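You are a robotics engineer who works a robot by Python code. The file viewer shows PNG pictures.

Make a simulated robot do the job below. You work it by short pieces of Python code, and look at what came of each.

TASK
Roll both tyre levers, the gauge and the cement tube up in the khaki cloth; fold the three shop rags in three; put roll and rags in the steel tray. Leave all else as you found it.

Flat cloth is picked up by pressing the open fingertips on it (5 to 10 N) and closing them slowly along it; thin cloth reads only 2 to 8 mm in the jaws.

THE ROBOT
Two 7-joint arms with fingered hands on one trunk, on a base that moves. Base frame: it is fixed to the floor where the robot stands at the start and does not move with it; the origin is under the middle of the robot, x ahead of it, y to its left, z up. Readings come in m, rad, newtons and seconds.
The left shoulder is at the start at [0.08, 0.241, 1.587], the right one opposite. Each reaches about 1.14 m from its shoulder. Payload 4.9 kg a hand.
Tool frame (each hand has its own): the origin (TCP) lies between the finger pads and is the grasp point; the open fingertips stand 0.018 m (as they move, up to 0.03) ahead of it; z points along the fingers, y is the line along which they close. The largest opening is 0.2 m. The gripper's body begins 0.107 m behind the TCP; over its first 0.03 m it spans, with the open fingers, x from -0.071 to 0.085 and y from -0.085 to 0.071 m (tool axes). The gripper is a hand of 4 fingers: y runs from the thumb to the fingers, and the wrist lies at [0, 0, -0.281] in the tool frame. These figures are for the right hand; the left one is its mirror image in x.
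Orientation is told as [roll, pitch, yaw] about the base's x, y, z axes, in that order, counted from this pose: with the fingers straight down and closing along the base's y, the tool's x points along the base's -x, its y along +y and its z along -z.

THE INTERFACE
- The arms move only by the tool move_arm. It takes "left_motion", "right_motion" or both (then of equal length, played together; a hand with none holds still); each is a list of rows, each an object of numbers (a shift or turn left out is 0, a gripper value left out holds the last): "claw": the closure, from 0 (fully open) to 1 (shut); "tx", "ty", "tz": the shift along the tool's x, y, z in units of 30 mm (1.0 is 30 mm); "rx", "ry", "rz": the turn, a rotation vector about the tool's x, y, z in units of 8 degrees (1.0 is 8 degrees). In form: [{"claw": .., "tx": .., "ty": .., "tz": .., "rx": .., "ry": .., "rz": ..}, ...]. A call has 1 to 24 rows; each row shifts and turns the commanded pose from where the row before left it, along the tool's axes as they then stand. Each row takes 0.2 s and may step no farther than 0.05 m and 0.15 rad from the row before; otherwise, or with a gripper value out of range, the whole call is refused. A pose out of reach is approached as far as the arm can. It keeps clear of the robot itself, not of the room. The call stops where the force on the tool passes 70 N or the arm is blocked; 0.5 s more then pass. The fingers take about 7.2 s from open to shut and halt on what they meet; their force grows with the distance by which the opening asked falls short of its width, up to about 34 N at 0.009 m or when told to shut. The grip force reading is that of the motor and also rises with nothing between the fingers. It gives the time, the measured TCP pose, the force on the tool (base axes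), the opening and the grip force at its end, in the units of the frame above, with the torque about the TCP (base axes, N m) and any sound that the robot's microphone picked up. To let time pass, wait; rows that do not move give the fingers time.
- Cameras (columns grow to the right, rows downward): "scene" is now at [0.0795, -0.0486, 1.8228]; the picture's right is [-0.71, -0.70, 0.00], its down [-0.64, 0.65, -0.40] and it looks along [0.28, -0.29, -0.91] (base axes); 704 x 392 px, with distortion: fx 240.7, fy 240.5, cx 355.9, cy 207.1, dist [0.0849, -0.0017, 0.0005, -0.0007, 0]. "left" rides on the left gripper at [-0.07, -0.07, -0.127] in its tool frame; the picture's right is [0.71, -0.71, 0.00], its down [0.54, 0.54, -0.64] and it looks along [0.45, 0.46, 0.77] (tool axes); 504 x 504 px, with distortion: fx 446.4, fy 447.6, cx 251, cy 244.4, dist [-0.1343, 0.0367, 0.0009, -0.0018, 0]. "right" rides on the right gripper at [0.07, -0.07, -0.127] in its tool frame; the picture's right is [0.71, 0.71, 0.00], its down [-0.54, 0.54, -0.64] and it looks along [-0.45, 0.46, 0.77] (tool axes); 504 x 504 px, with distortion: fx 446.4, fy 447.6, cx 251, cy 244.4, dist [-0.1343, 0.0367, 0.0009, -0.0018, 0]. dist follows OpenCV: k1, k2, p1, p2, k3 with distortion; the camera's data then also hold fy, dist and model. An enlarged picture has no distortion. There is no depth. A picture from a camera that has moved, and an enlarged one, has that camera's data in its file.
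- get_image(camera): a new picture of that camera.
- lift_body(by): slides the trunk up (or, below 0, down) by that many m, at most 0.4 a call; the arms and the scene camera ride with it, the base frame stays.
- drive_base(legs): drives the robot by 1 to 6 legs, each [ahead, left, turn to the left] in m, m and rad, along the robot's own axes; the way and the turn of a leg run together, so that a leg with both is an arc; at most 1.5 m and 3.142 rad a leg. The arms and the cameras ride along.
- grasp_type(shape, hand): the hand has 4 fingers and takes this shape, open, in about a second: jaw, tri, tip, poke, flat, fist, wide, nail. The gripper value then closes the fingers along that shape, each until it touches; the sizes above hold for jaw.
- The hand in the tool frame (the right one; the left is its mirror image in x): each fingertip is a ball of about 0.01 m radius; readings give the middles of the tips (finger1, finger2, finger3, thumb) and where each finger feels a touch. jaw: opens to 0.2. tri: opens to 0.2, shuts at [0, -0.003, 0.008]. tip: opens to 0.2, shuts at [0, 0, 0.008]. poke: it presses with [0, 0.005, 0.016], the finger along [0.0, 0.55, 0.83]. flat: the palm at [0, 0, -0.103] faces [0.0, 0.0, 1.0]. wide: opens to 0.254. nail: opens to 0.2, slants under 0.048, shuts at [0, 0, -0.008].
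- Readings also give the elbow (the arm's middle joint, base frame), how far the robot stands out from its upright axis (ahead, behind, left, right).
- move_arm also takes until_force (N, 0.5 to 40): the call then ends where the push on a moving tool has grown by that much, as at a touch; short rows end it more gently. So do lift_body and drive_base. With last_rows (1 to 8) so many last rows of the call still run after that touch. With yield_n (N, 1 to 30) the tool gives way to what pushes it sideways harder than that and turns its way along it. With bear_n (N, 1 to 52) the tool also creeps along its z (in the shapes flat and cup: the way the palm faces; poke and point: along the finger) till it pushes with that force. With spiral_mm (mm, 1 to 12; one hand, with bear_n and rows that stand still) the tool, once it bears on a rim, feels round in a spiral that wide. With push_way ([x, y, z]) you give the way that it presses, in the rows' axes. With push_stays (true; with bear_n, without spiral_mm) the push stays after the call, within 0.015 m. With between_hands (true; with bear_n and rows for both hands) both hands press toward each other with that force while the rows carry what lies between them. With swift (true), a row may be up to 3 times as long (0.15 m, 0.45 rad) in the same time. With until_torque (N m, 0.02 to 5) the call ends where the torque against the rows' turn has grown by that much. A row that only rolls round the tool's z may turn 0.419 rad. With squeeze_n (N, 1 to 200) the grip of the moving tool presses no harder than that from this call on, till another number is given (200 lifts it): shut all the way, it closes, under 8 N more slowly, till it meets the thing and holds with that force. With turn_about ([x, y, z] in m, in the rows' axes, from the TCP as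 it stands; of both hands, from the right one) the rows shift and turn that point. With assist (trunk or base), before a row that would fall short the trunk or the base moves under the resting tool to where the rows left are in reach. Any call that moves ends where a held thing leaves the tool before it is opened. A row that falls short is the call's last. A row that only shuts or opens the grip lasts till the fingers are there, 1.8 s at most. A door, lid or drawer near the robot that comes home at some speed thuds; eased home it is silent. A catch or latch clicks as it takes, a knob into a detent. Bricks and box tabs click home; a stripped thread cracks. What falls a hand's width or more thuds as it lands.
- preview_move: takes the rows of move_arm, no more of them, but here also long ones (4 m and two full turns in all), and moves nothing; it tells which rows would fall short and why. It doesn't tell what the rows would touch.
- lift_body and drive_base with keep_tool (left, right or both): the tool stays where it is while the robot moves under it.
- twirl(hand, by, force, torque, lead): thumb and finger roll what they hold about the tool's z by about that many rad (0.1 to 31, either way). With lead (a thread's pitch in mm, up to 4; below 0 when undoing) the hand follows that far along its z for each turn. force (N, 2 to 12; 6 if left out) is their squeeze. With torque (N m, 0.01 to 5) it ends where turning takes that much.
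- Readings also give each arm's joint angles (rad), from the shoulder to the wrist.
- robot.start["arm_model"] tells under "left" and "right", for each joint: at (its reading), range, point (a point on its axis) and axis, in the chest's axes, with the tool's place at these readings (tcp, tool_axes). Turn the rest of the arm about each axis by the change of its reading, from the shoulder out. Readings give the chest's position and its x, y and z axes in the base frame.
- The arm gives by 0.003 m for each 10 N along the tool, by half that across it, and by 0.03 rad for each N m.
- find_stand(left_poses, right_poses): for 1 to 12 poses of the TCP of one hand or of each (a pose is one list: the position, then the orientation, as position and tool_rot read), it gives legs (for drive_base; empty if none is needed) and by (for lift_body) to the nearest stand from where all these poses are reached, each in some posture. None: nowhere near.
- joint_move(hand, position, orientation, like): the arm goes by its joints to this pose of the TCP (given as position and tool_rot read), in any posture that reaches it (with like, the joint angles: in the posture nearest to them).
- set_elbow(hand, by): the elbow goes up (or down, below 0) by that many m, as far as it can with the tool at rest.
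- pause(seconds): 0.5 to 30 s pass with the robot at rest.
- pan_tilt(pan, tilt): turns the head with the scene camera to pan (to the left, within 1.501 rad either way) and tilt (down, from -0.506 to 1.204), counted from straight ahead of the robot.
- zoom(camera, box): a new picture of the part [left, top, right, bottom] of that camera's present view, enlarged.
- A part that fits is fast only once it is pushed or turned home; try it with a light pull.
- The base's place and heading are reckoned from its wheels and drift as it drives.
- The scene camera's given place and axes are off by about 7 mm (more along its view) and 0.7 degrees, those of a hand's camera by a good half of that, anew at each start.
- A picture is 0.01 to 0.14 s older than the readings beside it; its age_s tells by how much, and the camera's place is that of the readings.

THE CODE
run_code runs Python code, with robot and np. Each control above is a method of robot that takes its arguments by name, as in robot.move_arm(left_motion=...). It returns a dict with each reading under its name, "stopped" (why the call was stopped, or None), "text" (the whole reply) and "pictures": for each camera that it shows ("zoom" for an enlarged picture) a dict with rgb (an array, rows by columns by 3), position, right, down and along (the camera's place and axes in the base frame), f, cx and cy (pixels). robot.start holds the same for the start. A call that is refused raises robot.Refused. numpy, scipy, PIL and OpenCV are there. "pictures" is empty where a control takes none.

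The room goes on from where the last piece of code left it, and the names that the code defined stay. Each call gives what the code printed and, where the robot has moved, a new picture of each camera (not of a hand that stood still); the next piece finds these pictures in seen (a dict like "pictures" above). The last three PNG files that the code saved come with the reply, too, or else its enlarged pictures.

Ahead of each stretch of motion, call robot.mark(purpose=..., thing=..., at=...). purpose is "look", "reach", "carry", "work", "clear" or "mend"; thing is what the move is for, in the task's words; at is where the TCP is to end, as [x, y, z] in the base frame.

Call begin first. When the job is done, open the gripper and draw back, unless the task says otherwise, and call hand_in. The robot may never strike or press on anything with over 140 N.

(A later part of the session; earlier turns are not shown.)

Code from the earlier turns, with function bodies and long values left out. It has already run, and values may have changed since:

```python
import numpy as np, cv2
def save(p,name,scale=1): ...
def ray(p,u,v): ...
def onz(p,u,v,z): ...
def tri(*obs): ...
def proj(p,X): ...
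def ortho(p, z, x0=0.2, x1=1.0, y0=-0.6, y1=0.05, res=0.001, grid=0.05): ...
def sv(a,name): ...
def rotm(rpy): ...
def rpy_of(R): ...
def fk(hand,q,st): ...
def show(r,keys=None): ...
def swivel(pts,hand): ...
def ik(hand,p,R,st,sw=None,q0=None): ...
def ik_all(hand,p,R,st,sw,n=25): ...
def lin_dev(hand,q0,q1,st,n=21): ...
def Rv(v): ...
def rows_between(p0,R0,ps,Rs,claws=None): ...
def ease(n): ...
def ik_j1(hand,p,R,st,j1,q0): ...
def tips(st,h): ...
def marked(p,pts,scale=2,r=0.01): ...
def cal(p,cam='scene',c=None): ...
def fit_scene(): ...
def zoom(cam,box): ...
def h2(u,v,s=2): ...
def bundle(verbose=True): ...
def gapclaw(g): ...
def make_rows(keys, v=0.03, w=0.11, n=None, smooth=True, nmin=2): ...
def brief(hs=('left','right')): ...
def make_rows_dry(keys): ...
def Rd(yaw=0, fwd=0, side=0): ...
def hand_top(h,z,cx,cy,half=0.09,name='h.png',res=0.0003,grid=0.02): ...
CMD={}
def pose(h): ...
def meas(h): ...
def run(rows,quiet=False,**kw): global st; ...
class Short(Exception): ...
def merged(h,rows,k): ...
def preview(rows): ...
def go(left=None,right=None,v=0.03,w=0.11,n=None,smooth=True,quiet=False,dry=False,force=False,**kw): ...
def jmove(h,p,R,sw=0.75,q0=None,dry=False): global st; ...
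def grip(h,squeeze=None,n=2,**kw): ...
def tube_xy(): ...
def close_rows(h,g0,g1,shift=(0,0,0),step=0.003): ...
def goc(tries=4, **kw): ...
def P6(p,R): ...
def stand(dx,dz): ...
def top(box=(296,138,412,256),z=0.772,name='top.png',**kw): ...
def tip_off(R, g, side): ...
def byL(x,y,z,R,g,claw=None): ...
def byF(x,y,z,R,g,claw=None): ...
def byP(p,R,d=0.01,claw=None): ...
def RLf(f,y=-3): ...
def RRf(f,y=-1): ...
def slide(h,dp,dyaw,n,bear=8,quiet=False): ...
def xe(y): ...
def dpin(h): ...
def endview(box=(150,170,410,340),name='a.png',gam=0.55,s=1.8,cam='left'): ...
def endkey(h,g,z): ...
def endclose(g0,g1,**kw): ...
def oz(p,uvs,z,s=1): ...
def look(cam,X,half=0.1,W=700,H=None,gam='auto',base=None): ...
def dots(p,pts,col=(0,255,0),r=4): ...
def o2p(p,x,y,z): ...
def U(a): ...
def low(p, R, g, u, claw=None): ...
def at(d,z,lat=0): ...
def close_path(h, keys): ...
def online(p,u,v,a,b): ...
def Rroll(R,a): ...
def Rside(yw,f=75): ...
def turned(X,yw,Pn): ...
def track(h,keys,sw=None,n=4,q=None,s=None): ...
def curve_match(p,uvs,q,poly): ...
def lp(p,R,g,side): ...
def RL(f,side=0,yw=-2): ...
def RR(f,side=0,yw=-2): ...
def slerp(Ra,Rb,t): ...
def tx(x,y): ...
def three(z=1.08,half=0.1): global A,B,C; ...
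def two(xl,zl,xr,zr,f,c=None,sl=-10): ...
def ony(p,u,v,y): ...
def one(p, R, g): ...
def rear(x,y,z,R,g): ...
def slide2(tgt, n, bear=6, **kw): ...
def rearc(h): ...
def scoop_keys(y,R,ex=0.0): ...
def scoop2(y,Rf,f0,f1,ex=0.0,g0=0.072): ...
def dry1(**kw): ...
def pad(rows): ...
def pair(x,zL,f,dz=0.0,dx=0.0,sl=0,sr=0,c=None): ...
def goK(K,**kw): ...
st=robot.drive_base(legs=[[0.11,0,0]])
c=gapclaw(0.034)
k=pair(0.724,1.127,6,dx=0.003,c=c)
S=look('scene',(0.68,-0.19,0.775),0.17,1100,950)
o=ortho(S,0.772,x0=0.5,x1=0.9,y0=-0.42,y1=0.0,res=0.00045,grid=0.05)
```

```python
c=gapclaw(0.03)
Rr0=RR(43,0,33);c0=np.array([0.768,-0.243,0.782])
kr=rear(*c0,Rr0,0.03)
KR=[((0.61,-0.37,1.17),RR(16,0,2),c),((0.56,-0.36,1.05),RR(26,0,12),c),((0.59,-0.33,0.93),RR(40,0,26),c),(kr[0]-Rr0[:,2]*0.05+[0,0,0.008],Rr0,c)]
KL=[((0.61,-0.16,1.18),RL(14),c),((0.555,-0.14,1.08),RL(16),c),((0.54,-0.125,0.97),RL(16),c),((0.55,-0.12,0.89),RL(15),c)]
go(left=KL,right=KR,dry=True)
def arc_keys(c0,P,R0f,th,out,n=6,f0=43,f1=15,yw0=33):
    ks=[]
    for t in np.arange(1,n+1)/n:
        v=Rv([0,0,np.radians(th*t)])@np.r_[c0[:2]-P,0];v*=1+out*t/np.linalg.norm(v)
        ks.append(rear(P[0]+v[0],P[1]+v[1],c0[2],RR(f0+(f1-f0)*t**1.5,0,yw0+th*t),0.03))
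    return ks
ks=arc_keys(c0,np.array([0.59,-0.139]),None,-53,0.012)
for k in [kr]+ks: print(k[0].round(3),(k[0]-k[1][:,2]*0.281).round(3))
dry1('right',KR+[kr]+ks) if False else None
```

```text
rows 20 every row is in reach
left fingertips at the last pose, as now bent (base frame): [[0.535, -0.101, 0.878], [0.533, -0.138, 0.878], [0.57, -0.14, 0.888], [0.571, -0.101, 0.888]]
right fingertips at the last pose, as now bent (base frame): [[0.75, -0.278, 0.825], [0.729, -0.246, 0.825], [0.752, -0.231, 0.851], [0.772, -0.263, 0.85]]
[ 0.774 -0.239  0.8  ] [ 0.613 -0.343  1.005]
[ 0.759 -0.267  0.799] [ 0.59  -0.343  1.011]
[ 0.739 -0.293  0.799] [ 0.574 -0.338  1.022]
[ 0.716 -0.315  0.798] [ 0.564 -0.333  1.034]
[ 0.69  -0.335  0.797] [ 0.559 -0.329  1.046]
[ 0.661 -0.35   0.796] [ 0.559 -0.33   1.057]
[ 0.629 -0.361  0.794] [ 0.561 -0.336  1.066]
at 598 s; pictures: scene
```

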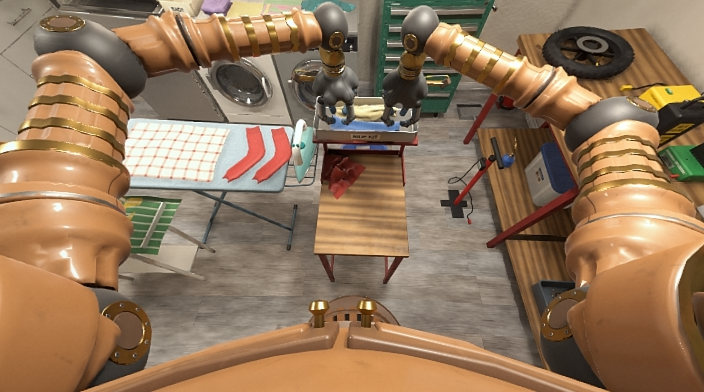

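```python
print(dry1(right=KR+[kr]+ks+[rear(0.44,-0.36,0.782,RR(15,0,-20),0.03)]))
robot.mark(purpose="reach",thing="red shop rag",at=KR[-1][0].round(3).tolist())
go(left=KL,right=KR,v=0.03)
pr=hand_top('right',0.772,0.76,-0.24,0.11,'a.png',res=0.00028)
pl=hand_top('left',0.772,0.67,-0.14,0.13,'b.png',res=0.0003)
```

```text
rows 39 every row is in reach
left p [0.5497, -0.1196, 0.8901] rot [-0.19, 0.185, 2.3] F [-1.7, 0.7, -2.4] gap 0.0307 gf 0.1 q [ 0.64  1.18 -2.11  1.76  0.75 -1.11 -0.93]
right p [0.7468, -0.2576, 0.8436] rot [-0.585, -0.499, 1.513] F [0.1, 1.4, 1.8] gap 0.0307 gf 0.2 q [ 0.56  0.98 -1.96  1.21  0.44 -0.41 -1.51]
t 603.2 stopped None ["left joints allow a turn about the tool's z of: [2.618, -5.061]", "right joints allow a turn about the tool's z of: [5.934, -2.967]", 'stops so far: 1']
at 603 s; pictures: scene, right, left, a.png, b.png
```

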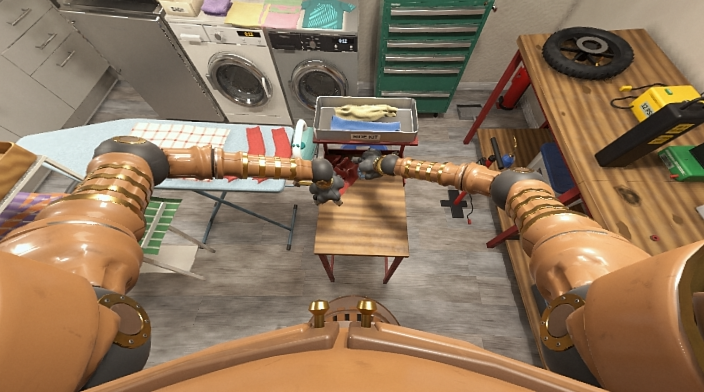

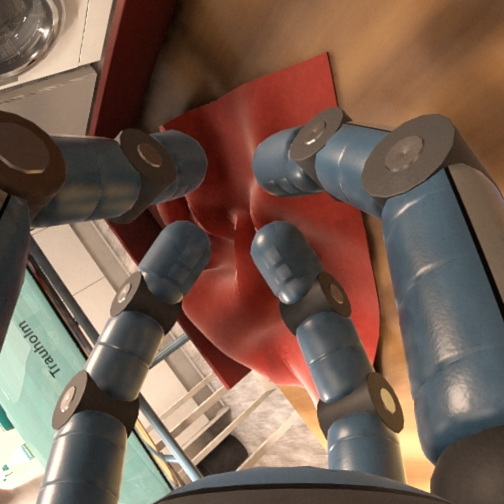

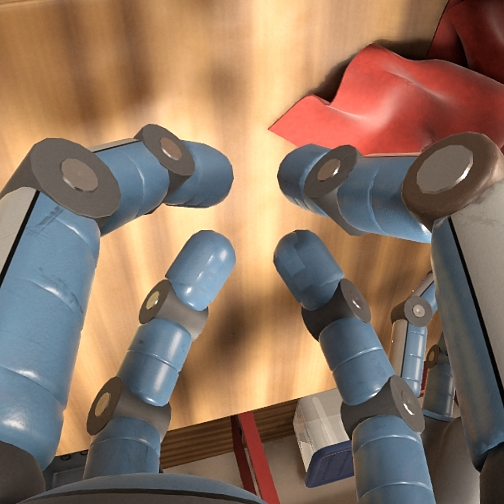

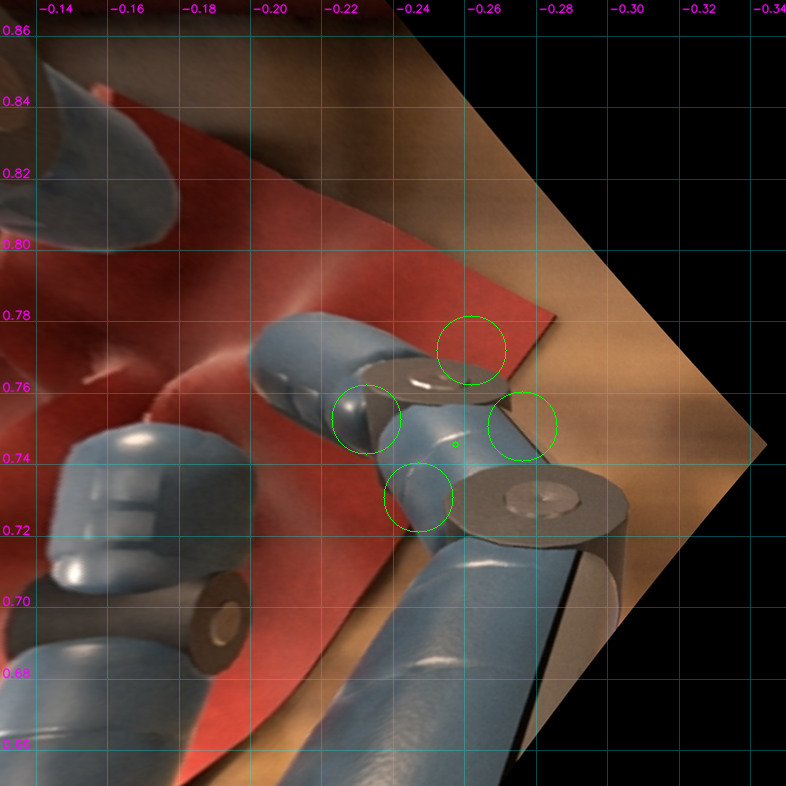

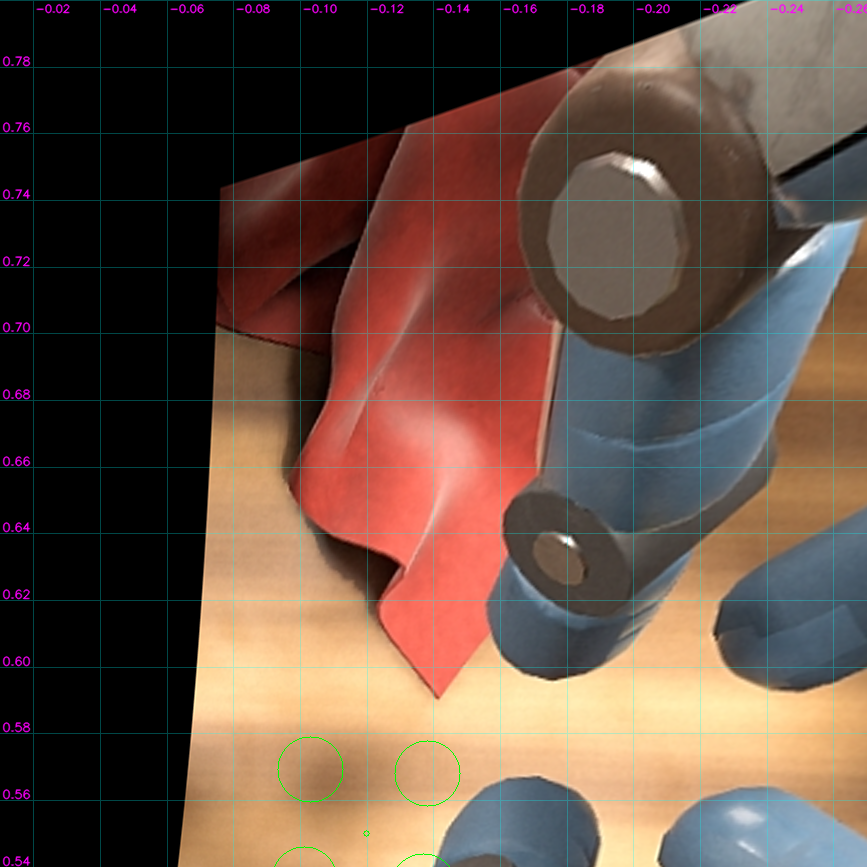

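```python
c0=np.array([0.773,-0.2375,0.785]);kr=rear(*c0,Rr0,0.0307)
robot.mark(purpose="reach",thing="red shop rag",at=kr[0].round(3).tolist())
go(right=[(kr[0]+[-0.005,-0.003,0.015],Rr0,c),(kr[0],Rr0,c)],v=0.015,quiet=True)
run({'right':[{}]*4},bear_n=6)
print(tips(st,'right').round(4),st.get('right_touch'))
pr=hand_top('right',0.772,0.76,-0.24,0.09,'a.png',res=0.00025)
```

```text
right p [0.7826, -0.2321, 0.8001] rot [-0.585, -0.499, 1.513] F [-0.5, 1.9, 2.9] gap 0.0307 gf 0.1 q [ 0.33  0.96 -1.95  0.88  0.56 -0.24 -1.52]
t 606.4 stopped None ['left_mean force: [-1.93, 1.09, -2.66]', 'right_mean force: [-0.16, 1.92, 2.71]', "right joints allow a turn about the tool's z of: [6.109, -3.316]", 'stops so far: 1']
[[ 0.7864 -0.2507  0.783 ]
 [ 0.7666 -0.2218  0.7815]
 [ 0.7884 -0.2072  0.8066]
 [ 0.8077 -0.2366  0.8061]] None
at 606 s; pictures: scene, right, a.png
```

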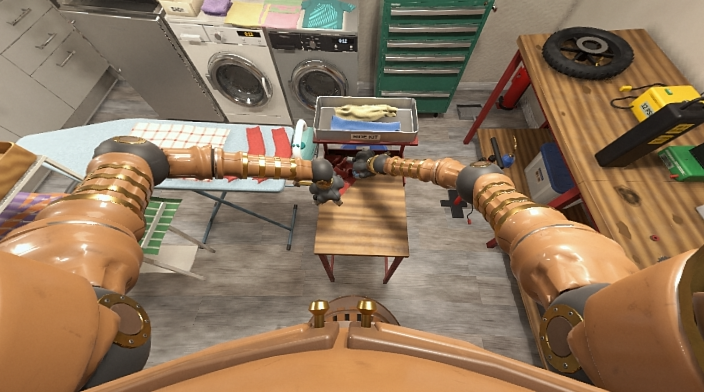

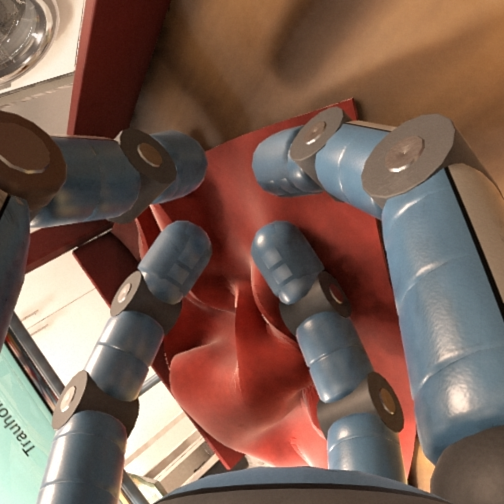

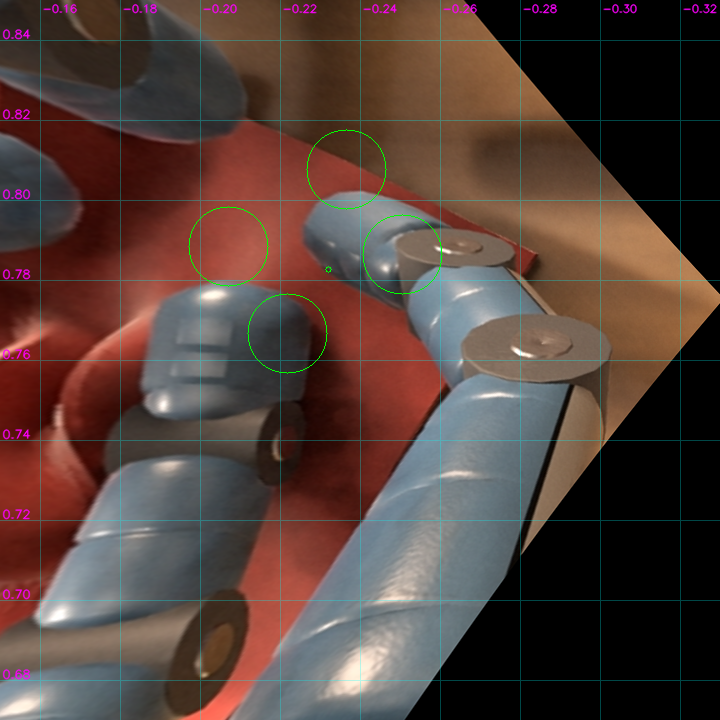

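```python
def slide_path(h,cf,Rf,n):
    # cf(t): xy of the pressing pair; Rf(t): turn applied to the start orientation
    p,R=pose(h);cc=rearc(h);pm,Rm=meas(h);off=Rm.T@(cc-pm);cz=(p+R@off)[2]
    ps=[];Rs=[]
    for t in ease(n):
        Rt=Rf(t)@R;ps.append(np.r_[cf(t),cz]-Rt@off);Rs.append(Rt)
    return rows_between(p,R,ps,Rs)
P=np.array([0.591,-0.1415]);p_,R_=pose('right');cs=(p_+R_@(meas('right')[1].T@(rearc('right')-meas('right')[0])))[:2]
def cf(t):
    v=(Rv([0,0,np.radians(-54*t)])@np.r_[cs-P,0])[:2];return P+v*(1+0.008*t/np.linalg.norm(v))
Rf=lambda t: RR(43-27*t**1.5,0,33-52*t)@RR(43,0,33).T
rows={'right':slide_path('right',cf,Rf,20)}
print(cs,cf(1),preview(rows)[:100],max(np.linalg.norm([r['rx'],r['ry'],r['rz']]) for r in rows['right']))
robot.mark(purpose="work",thing="red shop rag",at=[0.63,-0.36,0.794])
run(rows,bear_n=7)
print(tips(st,'right').round(4))
pr=hand_top('right',0.772,0.66,-0.30,0.14,'a.png',res=0.00035)
pl=hand_top('left',0.772,0.65,-0.18,0.14,'b.png',res=0.00035)
S=look('scene',(0.68,-0.25,0.775),0.2,1100,950);sv(ortho(S,0.772,x0=0.5,x1=0.9,y0=-0.46,y1=-0.02,res=0.00045,grid=0.05),'c.png')
```

```text
[ 0.7765 -0.2363] [ 0.6246 -0.3552] every row is in reach
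right fingertips at the last pose, as now bent (base frame): [[0.619, -0.372,  0.47922207856717713
right p [0.6499, -0.3529, 0.7982] rot [-0.194, -0.194, 0.471] F [5.1, 1.2, 18.2] gap 0.03 gf 0.1 q [ 0.59  0.78 -1.67  1.26  0.54 -1.18 -1.09]
t 610.9 stopped None ['right_touch: [[0.0303, 0.0076, 0.0221], [0.0084, 0.0293, 0.021], -, -]', "right joints allow a turn about the tool's z of: [4.712, -2.443]", 'stops so far: 1']
[[ 0.6256 -0.3647  0.7814]
 [ 0.6384 -0.3291  0.7816]
 [ 0.6739 -0.3424  0.7957]
 [ 0.6624 -0.3756  0.7948]]
at 611 s; pictures: scene, right, a.png, b.png, c.png
```

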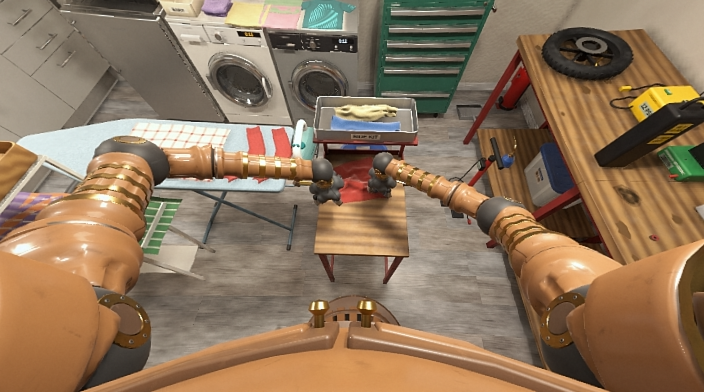

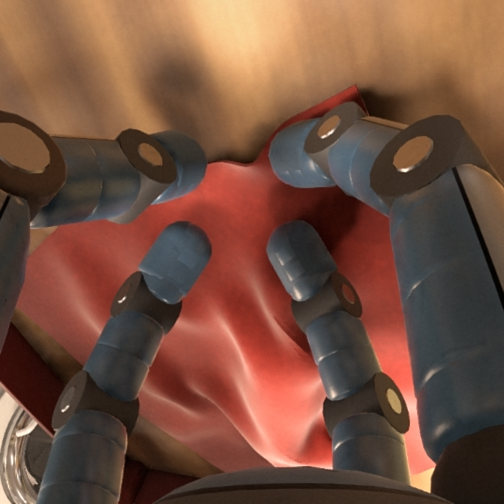

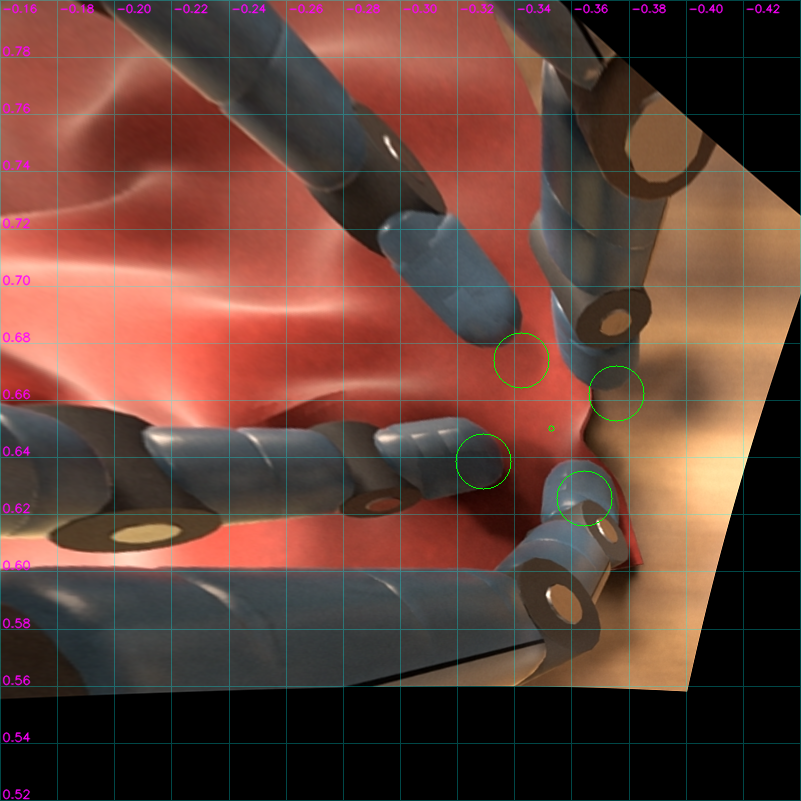

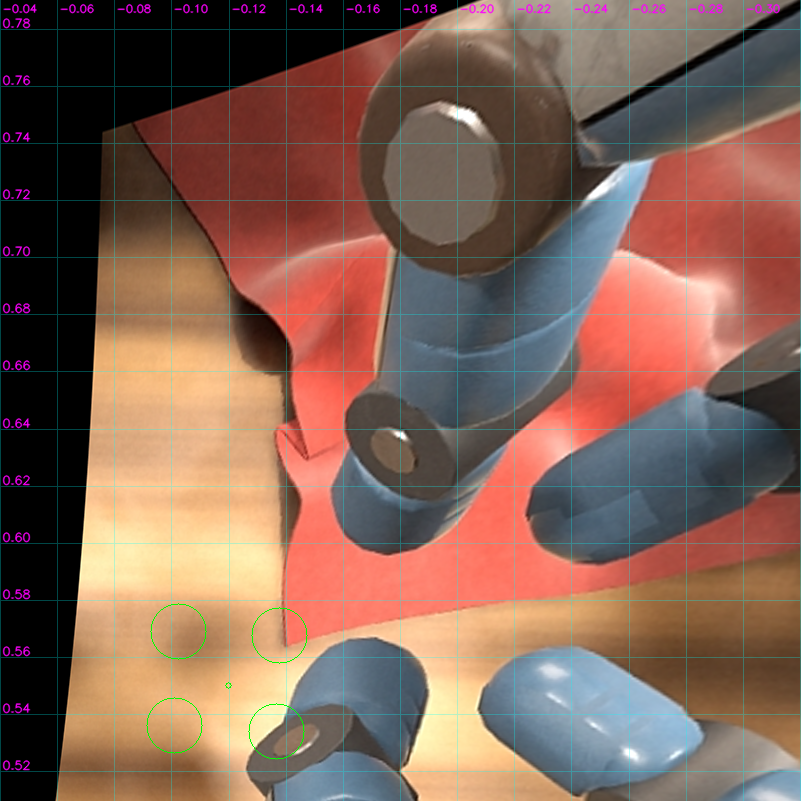

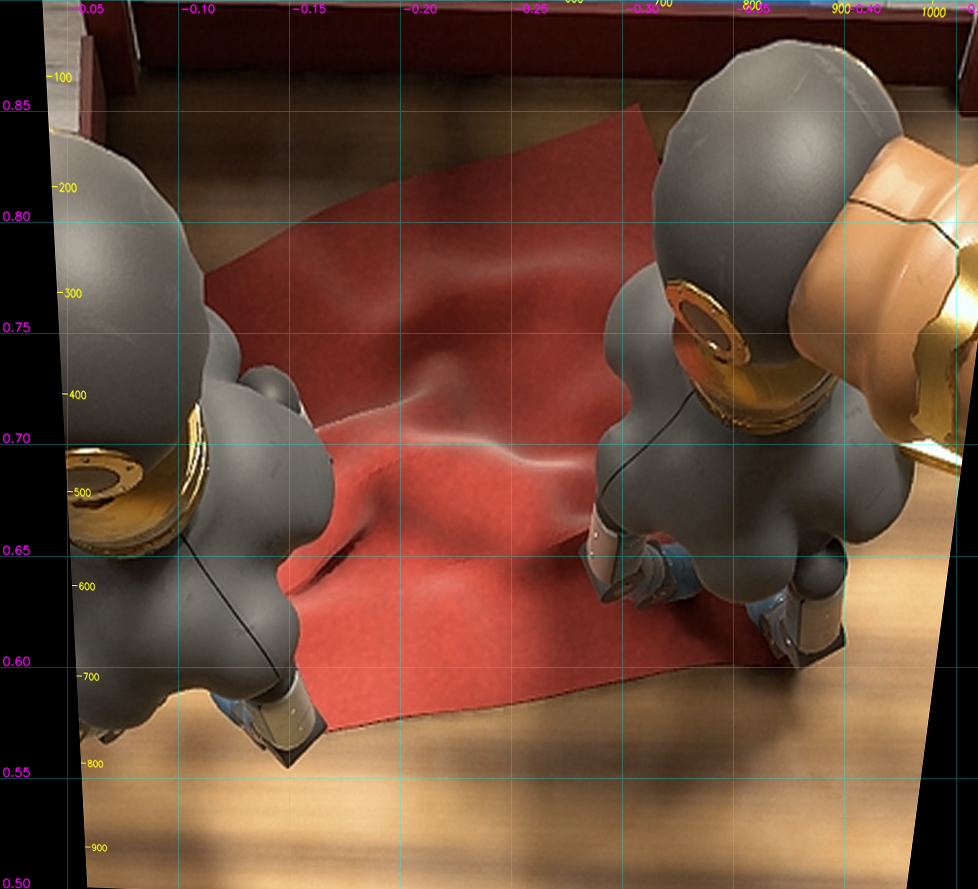

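```python
RLp=RL(15,0,8);RRp=RR(15,0,3)
kl=rear(0.6046,-0.167,0.786,RLp,0.0307);kr=rear(0.636,-0.344,0.786,RRp,0.0307)
p_,R_=pose('right')
KL=[(kl[0]+[-0.02,0.015,0.055],slerp(pose('left')[1],RLp,0.5),c),(kl[0]+[-0.004,0.002,0.02],RLp,c),(kl[0],RLp,c)]
KR=[(meas('right')[0]+[0,0,0.012],R_,c),(kr[0]+[0,0,0.012],RRp,c),(kr[0],RRp,c)]
print(dry1(left=KL,right=KR))
def sh(ks,dx): return [(k[0]+[dx,0,0],k[1],k[2]) for k in ks]
for dx in (0.095,0.10,0.105,0.111):
    sl=scoop2(-0.175,lambda f:RL(f),40,45,0.001);sr=scoop2(-0.361,lambda f:RR(f,0,-8),37.5,43,-0.0015,g0=0.074)
    a=[rear(0.44,-0.176,0.783,RL(15),0.03),rear(0.44,-0.176,0.805,RL(18),0.03)];b=[rear(0.432,-0.352,0.783,RR(15,0,-6),0.03),rear(0.432,-0.352,0.805,RR(18,0,-6),0.03)]
    print(dx,dry1(left=KL+a+sh(sl,dx)),'|',dry1(right=KR+b+sh(sr,dx)))
print(st['text'][-900:])
```

```text
rows 8 every row is in reach
0.095 rows 27 every row is in reach | rows 29 every row is in reach
0.1 rows 27 every row is in reach | rows 29 every row is in reach
0.105 rows 27 every row is in reach | rows 29 every row is in reach
0.111 rows 27 every row is in reach | rows 29 every row is in reach
.236, 1.346]
right_position: [0.6499, -0.3529, 0.7982]
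right_tool_rot: [-0.194, -0.194, 0.471]
right_wrist_force: [5.1, 1.2, 18.2]
right_torque: [0.25, 0.55, -0.21]
right_finger_gap: 0.03
right_gripper_force: 0.1
right_shape: jaw
right_fingertips: [[0.0297, 0.0027, 0.011], [0.0027, 0.0291, 0.011], [-0.0252, -0.0001, 0.0077], [-0.0002, -0.0248, 0.0084]]
right_touch: [[0.0303, 0.0076, 0.0221], [0.0084, 0.0293, 0.021], -, -]
right_joint angles: [0.592, 0.778, -1.67, 1.265, 0.543, -1.185, -1.094]
right_elbow: [0.292, -0.598, 1.214]
right joints allow a turn about the tool's z of: [4.712, -2.443]
trunk travel left (down, up): [-0.553, 0.287]
robot x, y, heading: [-0.071, -0.2209, 0.008]
stands out: [0.79, 0.3, 0.54, 0.47]
chest position: [-0.067, -0.2203, 1.535]
chest axes: [[1.0, 0.0088, -0.0036], [-0.0088, 1.0, -0.0004], [0.0036, 0.0005, 1.0]]
head pan, tilt: [-0.002, 1.098]
stops so far: 1
at 611 s; pictures: scene
```

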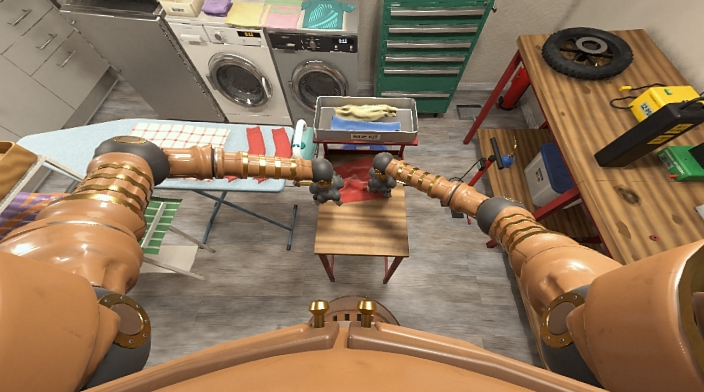

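```python
robot.mark(purpose="reach",thing="red shop rag",at=kl[0].round(3).tolist())
go(left=KL,right=KR,v=0.015,quiet=True)
run({h:[{}]*4 for h in('left','right')},bear_n=6)
print(tips(st,'left').round(4),tips(st,'right').round(4))
pr=hand_top('right',0.772,0.64,-0.33,0.09,'a.png',res=0.00025)
pl=hand_top('left',0.772,0.61,-0.18,0.09,'b.png',res=0.00025)
S=look('scene',(0.66,-0.25,0.775),0.2,1100,950);sv(ortho(S,0.772,x0=0.5,x1=0.9,y0=-0.46,y1=-0.02,res=0.00045,grid=0.05),'c.png')
```

```text
left p [0.6218, -0.1649, 0.7921] rot [-0.183, 0.183, 2.478] F [-2.6, -1.9, 2.5] gap 0.0312 gf 0.1 q [ 0.38  1.02 -2.    1.27  0.8  -1.   -0.93]
right p [0.6482, -0.3437, 0.7929] rot [-0.194, -0.182, 0.864] F [0.4, 0.8, 3.6] gap 0.0314 gf 0.1 q [ 0.62  0.83 -1.76  1.28  0.65 -1.06 -1.46]
t 615.0 stopped None ['left_mean force: [-1.88, -2.25, -0.05]', 'left_touch: [-, [-0.0048, 0.0207, 0.018], -, -]', 'right_mean force: [0.4, 0.56, 3.29]', "left joints allow a turn about the tool's z of: [2.443, -4.712]", "right joints allow a turn about the tool's z of: [5.061, -2.094]", 'stops so far: 1']
[[ 0.606  -0.1509  0.7811]
 [ 0.6101 -0.1834  0.7804]
 [ 0.6429 -0.18    0.7889]
 [ 0.6379 -0.1452  0.7892]] [[ 0.6347 -0.3629  0.7813]
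 [ 0.6326 -0.3276  0.7811]
 [ 0.6664 -0.3248  0.79  ]
 [ 0.6685 -0.3599  0.7895]]
at 615 s; pictures: scene, right, left, a.png, b.png, c.png
```

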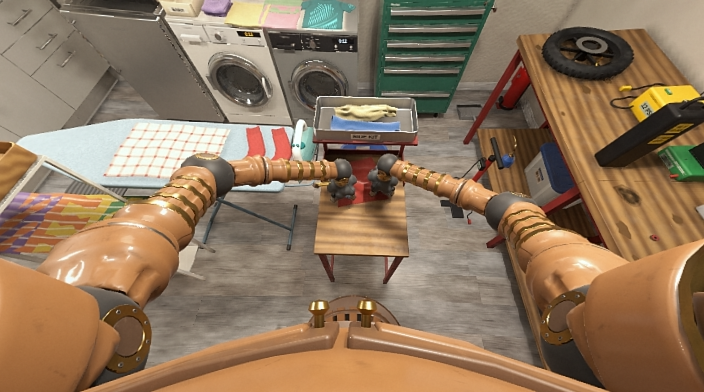

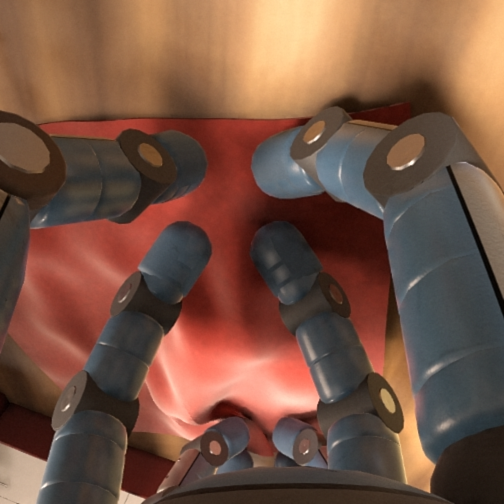

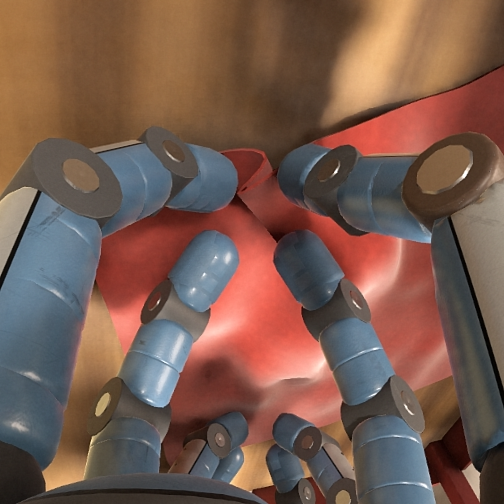

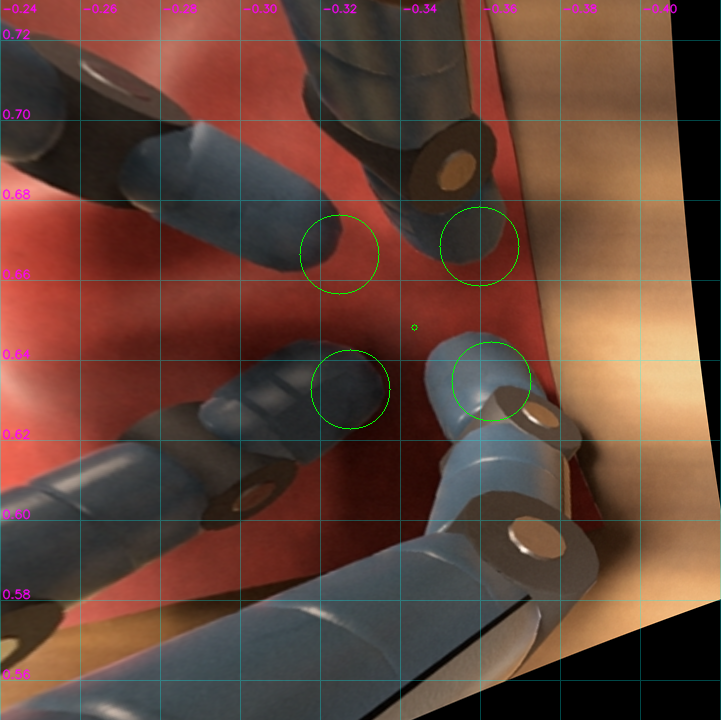

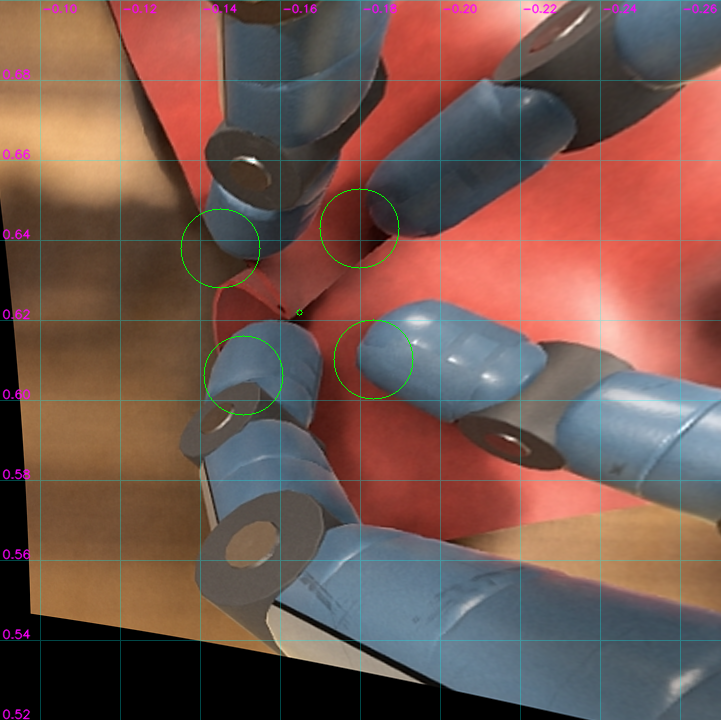

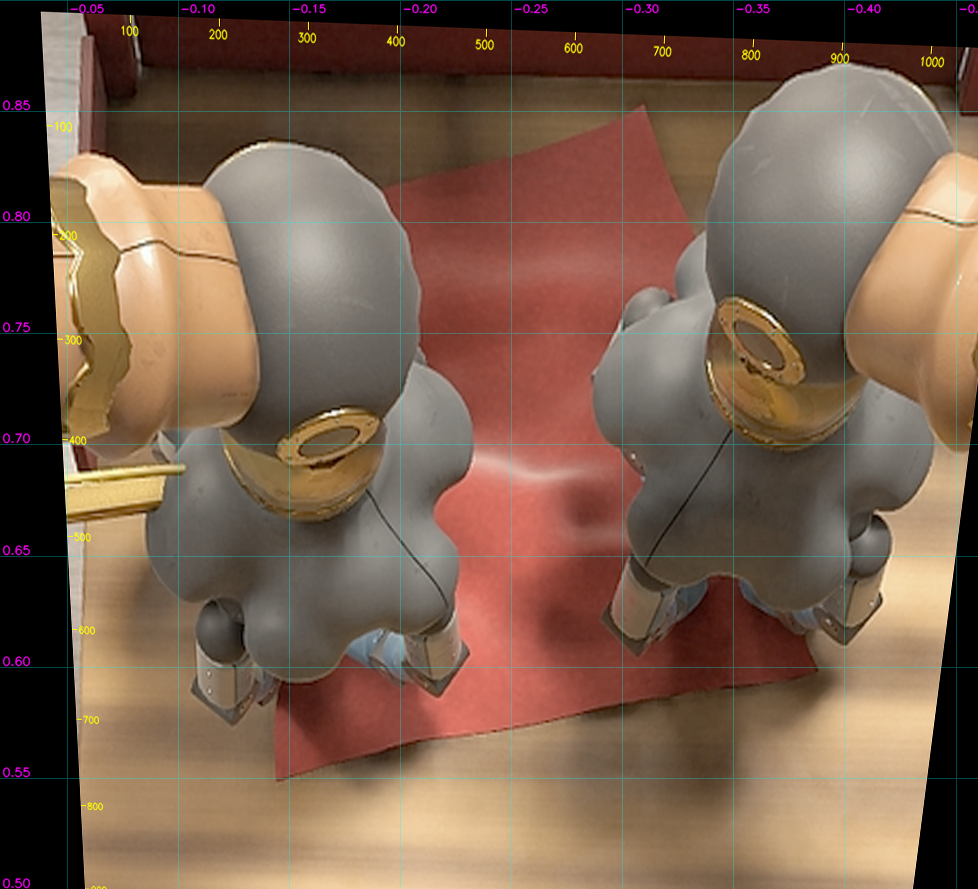

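```python
def cmdc(h):
    p_,R_=pose(h);pm,Rm=meas(h);return (p_+R_@(Rm.T@(rearc(h)-pm)))[:2]
m0=np.array([0.5735,-0.2665]);m1=np.array([xe(-0.268)+0.079,-0.268]);th=np.radians(-13.2)
rows={}
for h,s in(('left',1),('right',-1)):
    v=np.r_[cmdc(h)-m0,0]
    cf=lambda t,v=v,s=s: m0+(m1-m0)*t+(Rv([0,0,th*t])@v)[:2]+np.array([0,s*0.001*t])
    print(h,cf(0),cf(1))
    rows[h]=slide_path(h,cf,lambda t:Rv([0,0,th*t]),18)
t_=preview(rows);print(t_[:60])
assert 'every row is in reach' in t_
robot.mark(purpose="work",thing="red shop rag",at=[0.46,-0.268,0.793])
run(rows,bear_n=6,push_stays=True)
print(tips(st,'left').round(4),tips(st,'right').round(4))
pr=hand_top('right',0.772,0.44,-0.33,0.09,'a.png',res=0.00025)
pl=hand_top('left',0.772,0.44,-0.19,0.09,'b.png',res=0.00025)
S=look('scene',(0.5,-0.26,0.775),0.24,1100,1050);sv(ortho(S,0.772,x0=0.28,x1=0.74,y0=-0.48,y1=-0.04,res=0.00048,grid=0.05),'c.png')
```

```text
left [ 0.608  -0.1672] [ 0.4566 -0.1782]
right [ 0.6337 -0.3453] [ 0.4409 -0.3594]
every row is in reach
left fingertips at the last pose, as n
left p [0.4732, -0.1787, 0.7951] rot [-0.183, 0.185, 2.252] F [1.6, 1.1, 15.5] gap 0.031 gf 0.2 q [ 0.55  1.   -2.19  1.66  0.57 -1.09 -0.84]
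right p [0.4577, -0.3608, 0.7956] rot [-0.19, -0.187, 0.63] F [4.4, 2.2, 18.4] gap 0.0307 gf 0.2 q [ 1.08  0.71 -2.14  1.77  0.33 -1.3  -1.05]
t 619.2 stopped None ['left_still pressing with: 6', 'left_touch: [[-0.0259, 0.0071, 0.0207], [-0.0071, 0.0267, 0.0203], -, -]', 'right_still pressing with: 6', 'right_touch: [[0.0268, 0.007, 0.0194], [0.0073, 0.0258, 0.0192], -, -]', "left joints allow a turn about the tool's z of: [2.618, -4.887]", "right joints allow a turn about the tool's z of: [4.538, -2.793]", 'stops so far: 1']
[[ 0.4586 -0.1593  0.7816]
 [ 0.4548 -0.1952  0.7815]
 [ 0.4904 -0.1981  0.792 ]
 [ 0.4933 -0.1631  0.7922]] [[ 0.4383 -0.3761  0.7817]
 [ 0.4443 -0.3401  0.7823]
 [ 0.4798 -0.3466  0.7929]
 [ 0.4737 -0.3813  0.7921]]
at 619 s; pictures: scene, right, left, a.png, b.png, c.png
```

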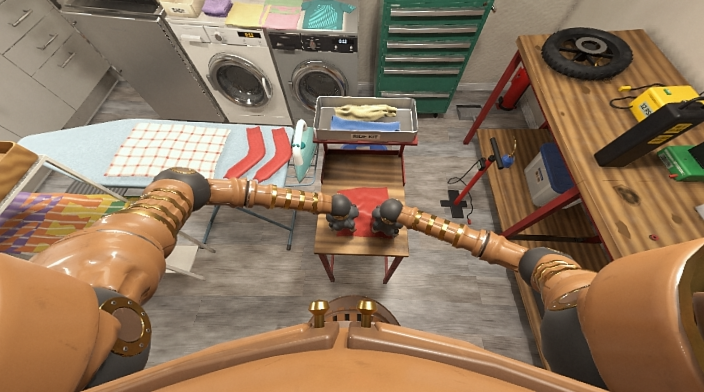

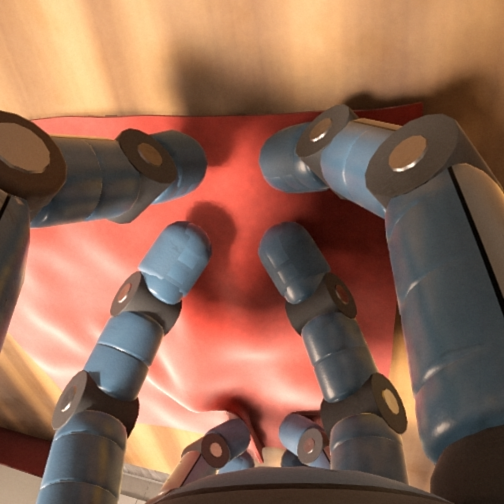

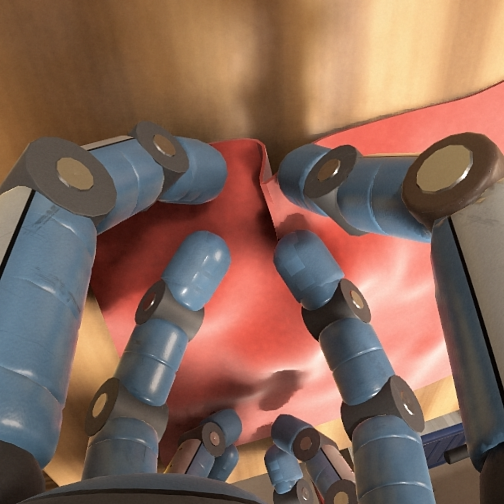

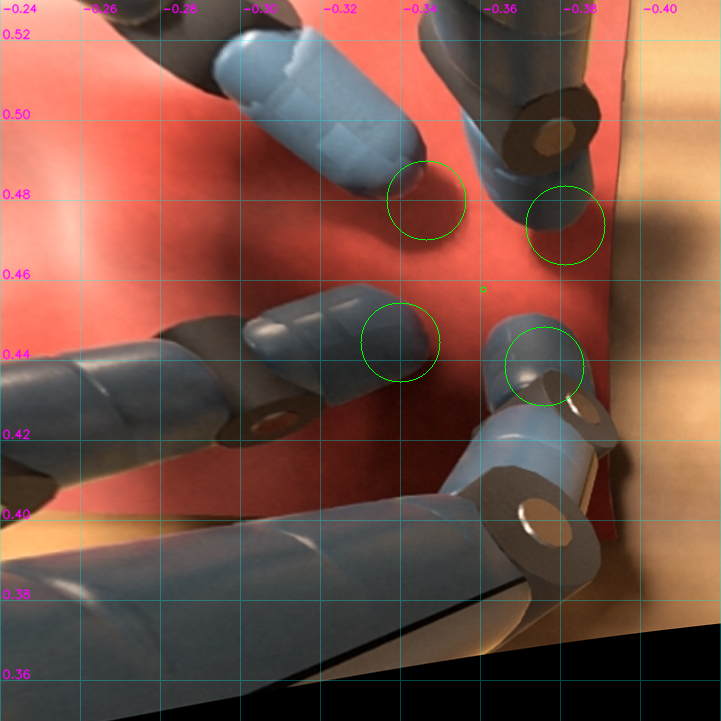

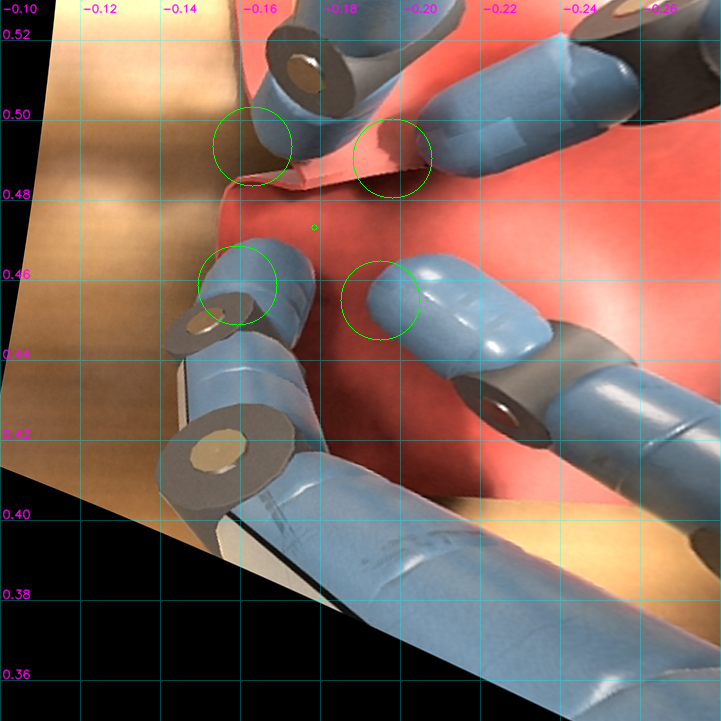

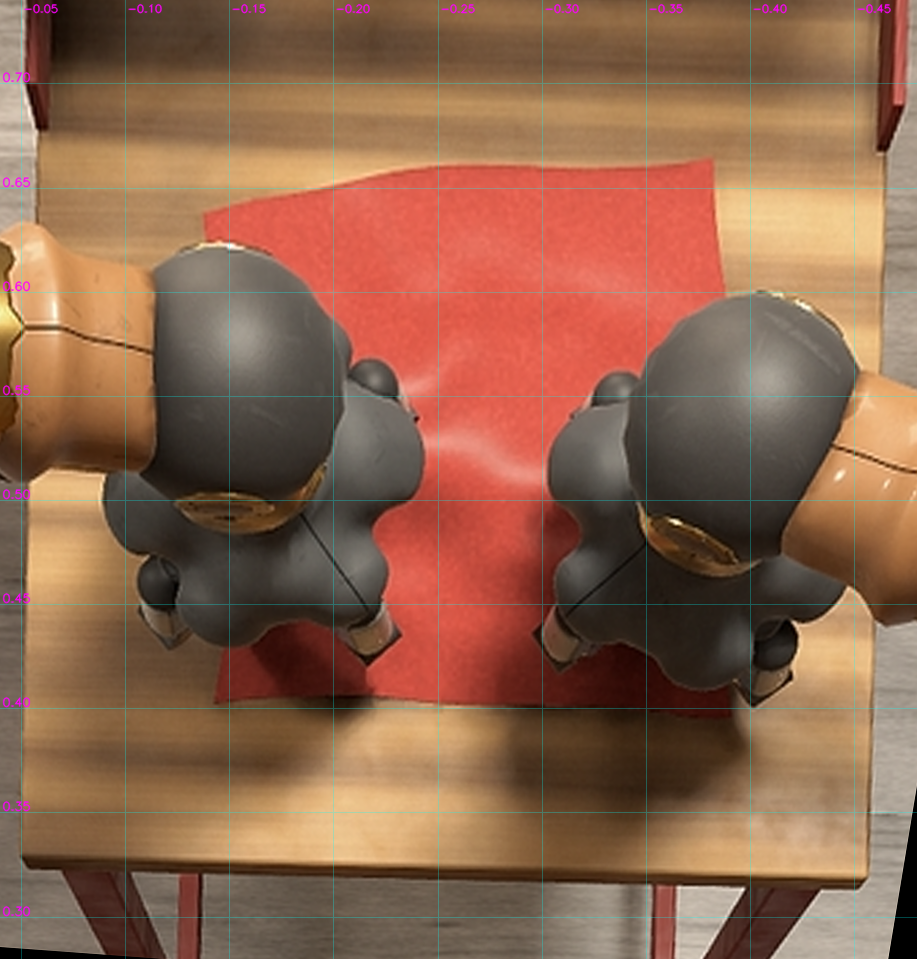

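```python
robot.mark(purpose="work",thing="red shop rag",at=[0.365,-0.268,0.795])
st=robot.drive_base(legs=[[-0.100,0,0]]);CMD.clear();brief()
print(st['robot x, y, heading'] if 'robot x, y, heading' in st else [l for l in st['text'].split('\n') if l.startswith('robot')])
print(tips(st,'left').round(4),tips(st,'right').round(4))
pr=hand_top('right',0.772,0.34,-0.33,0.09,'a.png',res=0.00025)
pl=hand_top('left',0.772,0.34,-0.19,0.09,'b.png',res=0.00025)
S=look('scene',(0.42,-0.26,0.775),0.23,1100,1000);sv(ortho(S,0.772,x0=0.26,x1=0.62,y0=-0.48,y1=-0.04,res=0.00042,grid=0.05),'c.png')
```

```text
left p [0.3658, -0.1804, 0.7942] rot [-0.176, 0.18, 2.253] F [-4.4, -1.2, 14.4] gap 0.0305 gf 0.0 q [ 0.55  1.   -2.19  1.66  0.58 -1.08 -0.85]
right p [0.3522, -0.3609, 0.7942] rot [-0.185, -0.18, 0.632] F [-0.9, 0.3, 13.2] gap 0.03 gf 0.1 q [ 1.08  0.71 -2.14  1.77  0.34 -1.3  -1.06]
t 621.0 stopped None ['left_touch: [[-0.0234, 0.007, 0.0205], [-0.0067, 0.0234, 0.02], -, -]', 'right_touch: [[0.0228, 0.0055, 0.021], [0.0054, 0.0234, 0.0199], -, -]', 'stops so far: 1']
[-0.177, -0.2227, 0.01]
[[ 0.3522 -0.1624  0.7812]
 [ 0.3483 -0.1965  0.7809]
 [ 0.383  -0.1998  0.791 ]
 [ 0.3859 -0.1648  0.7912]] [[ 0.3342 -0.3765  0.781 ]
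 [ 0.3399 -0.3411  0.782 ]
 [ 0.3742 -0.3467  0.7913]
 [ 0.3682 -0.3813  0.7906]]
at 621 s; pictures: scene, right, left, a.png, b.png, c.png
```

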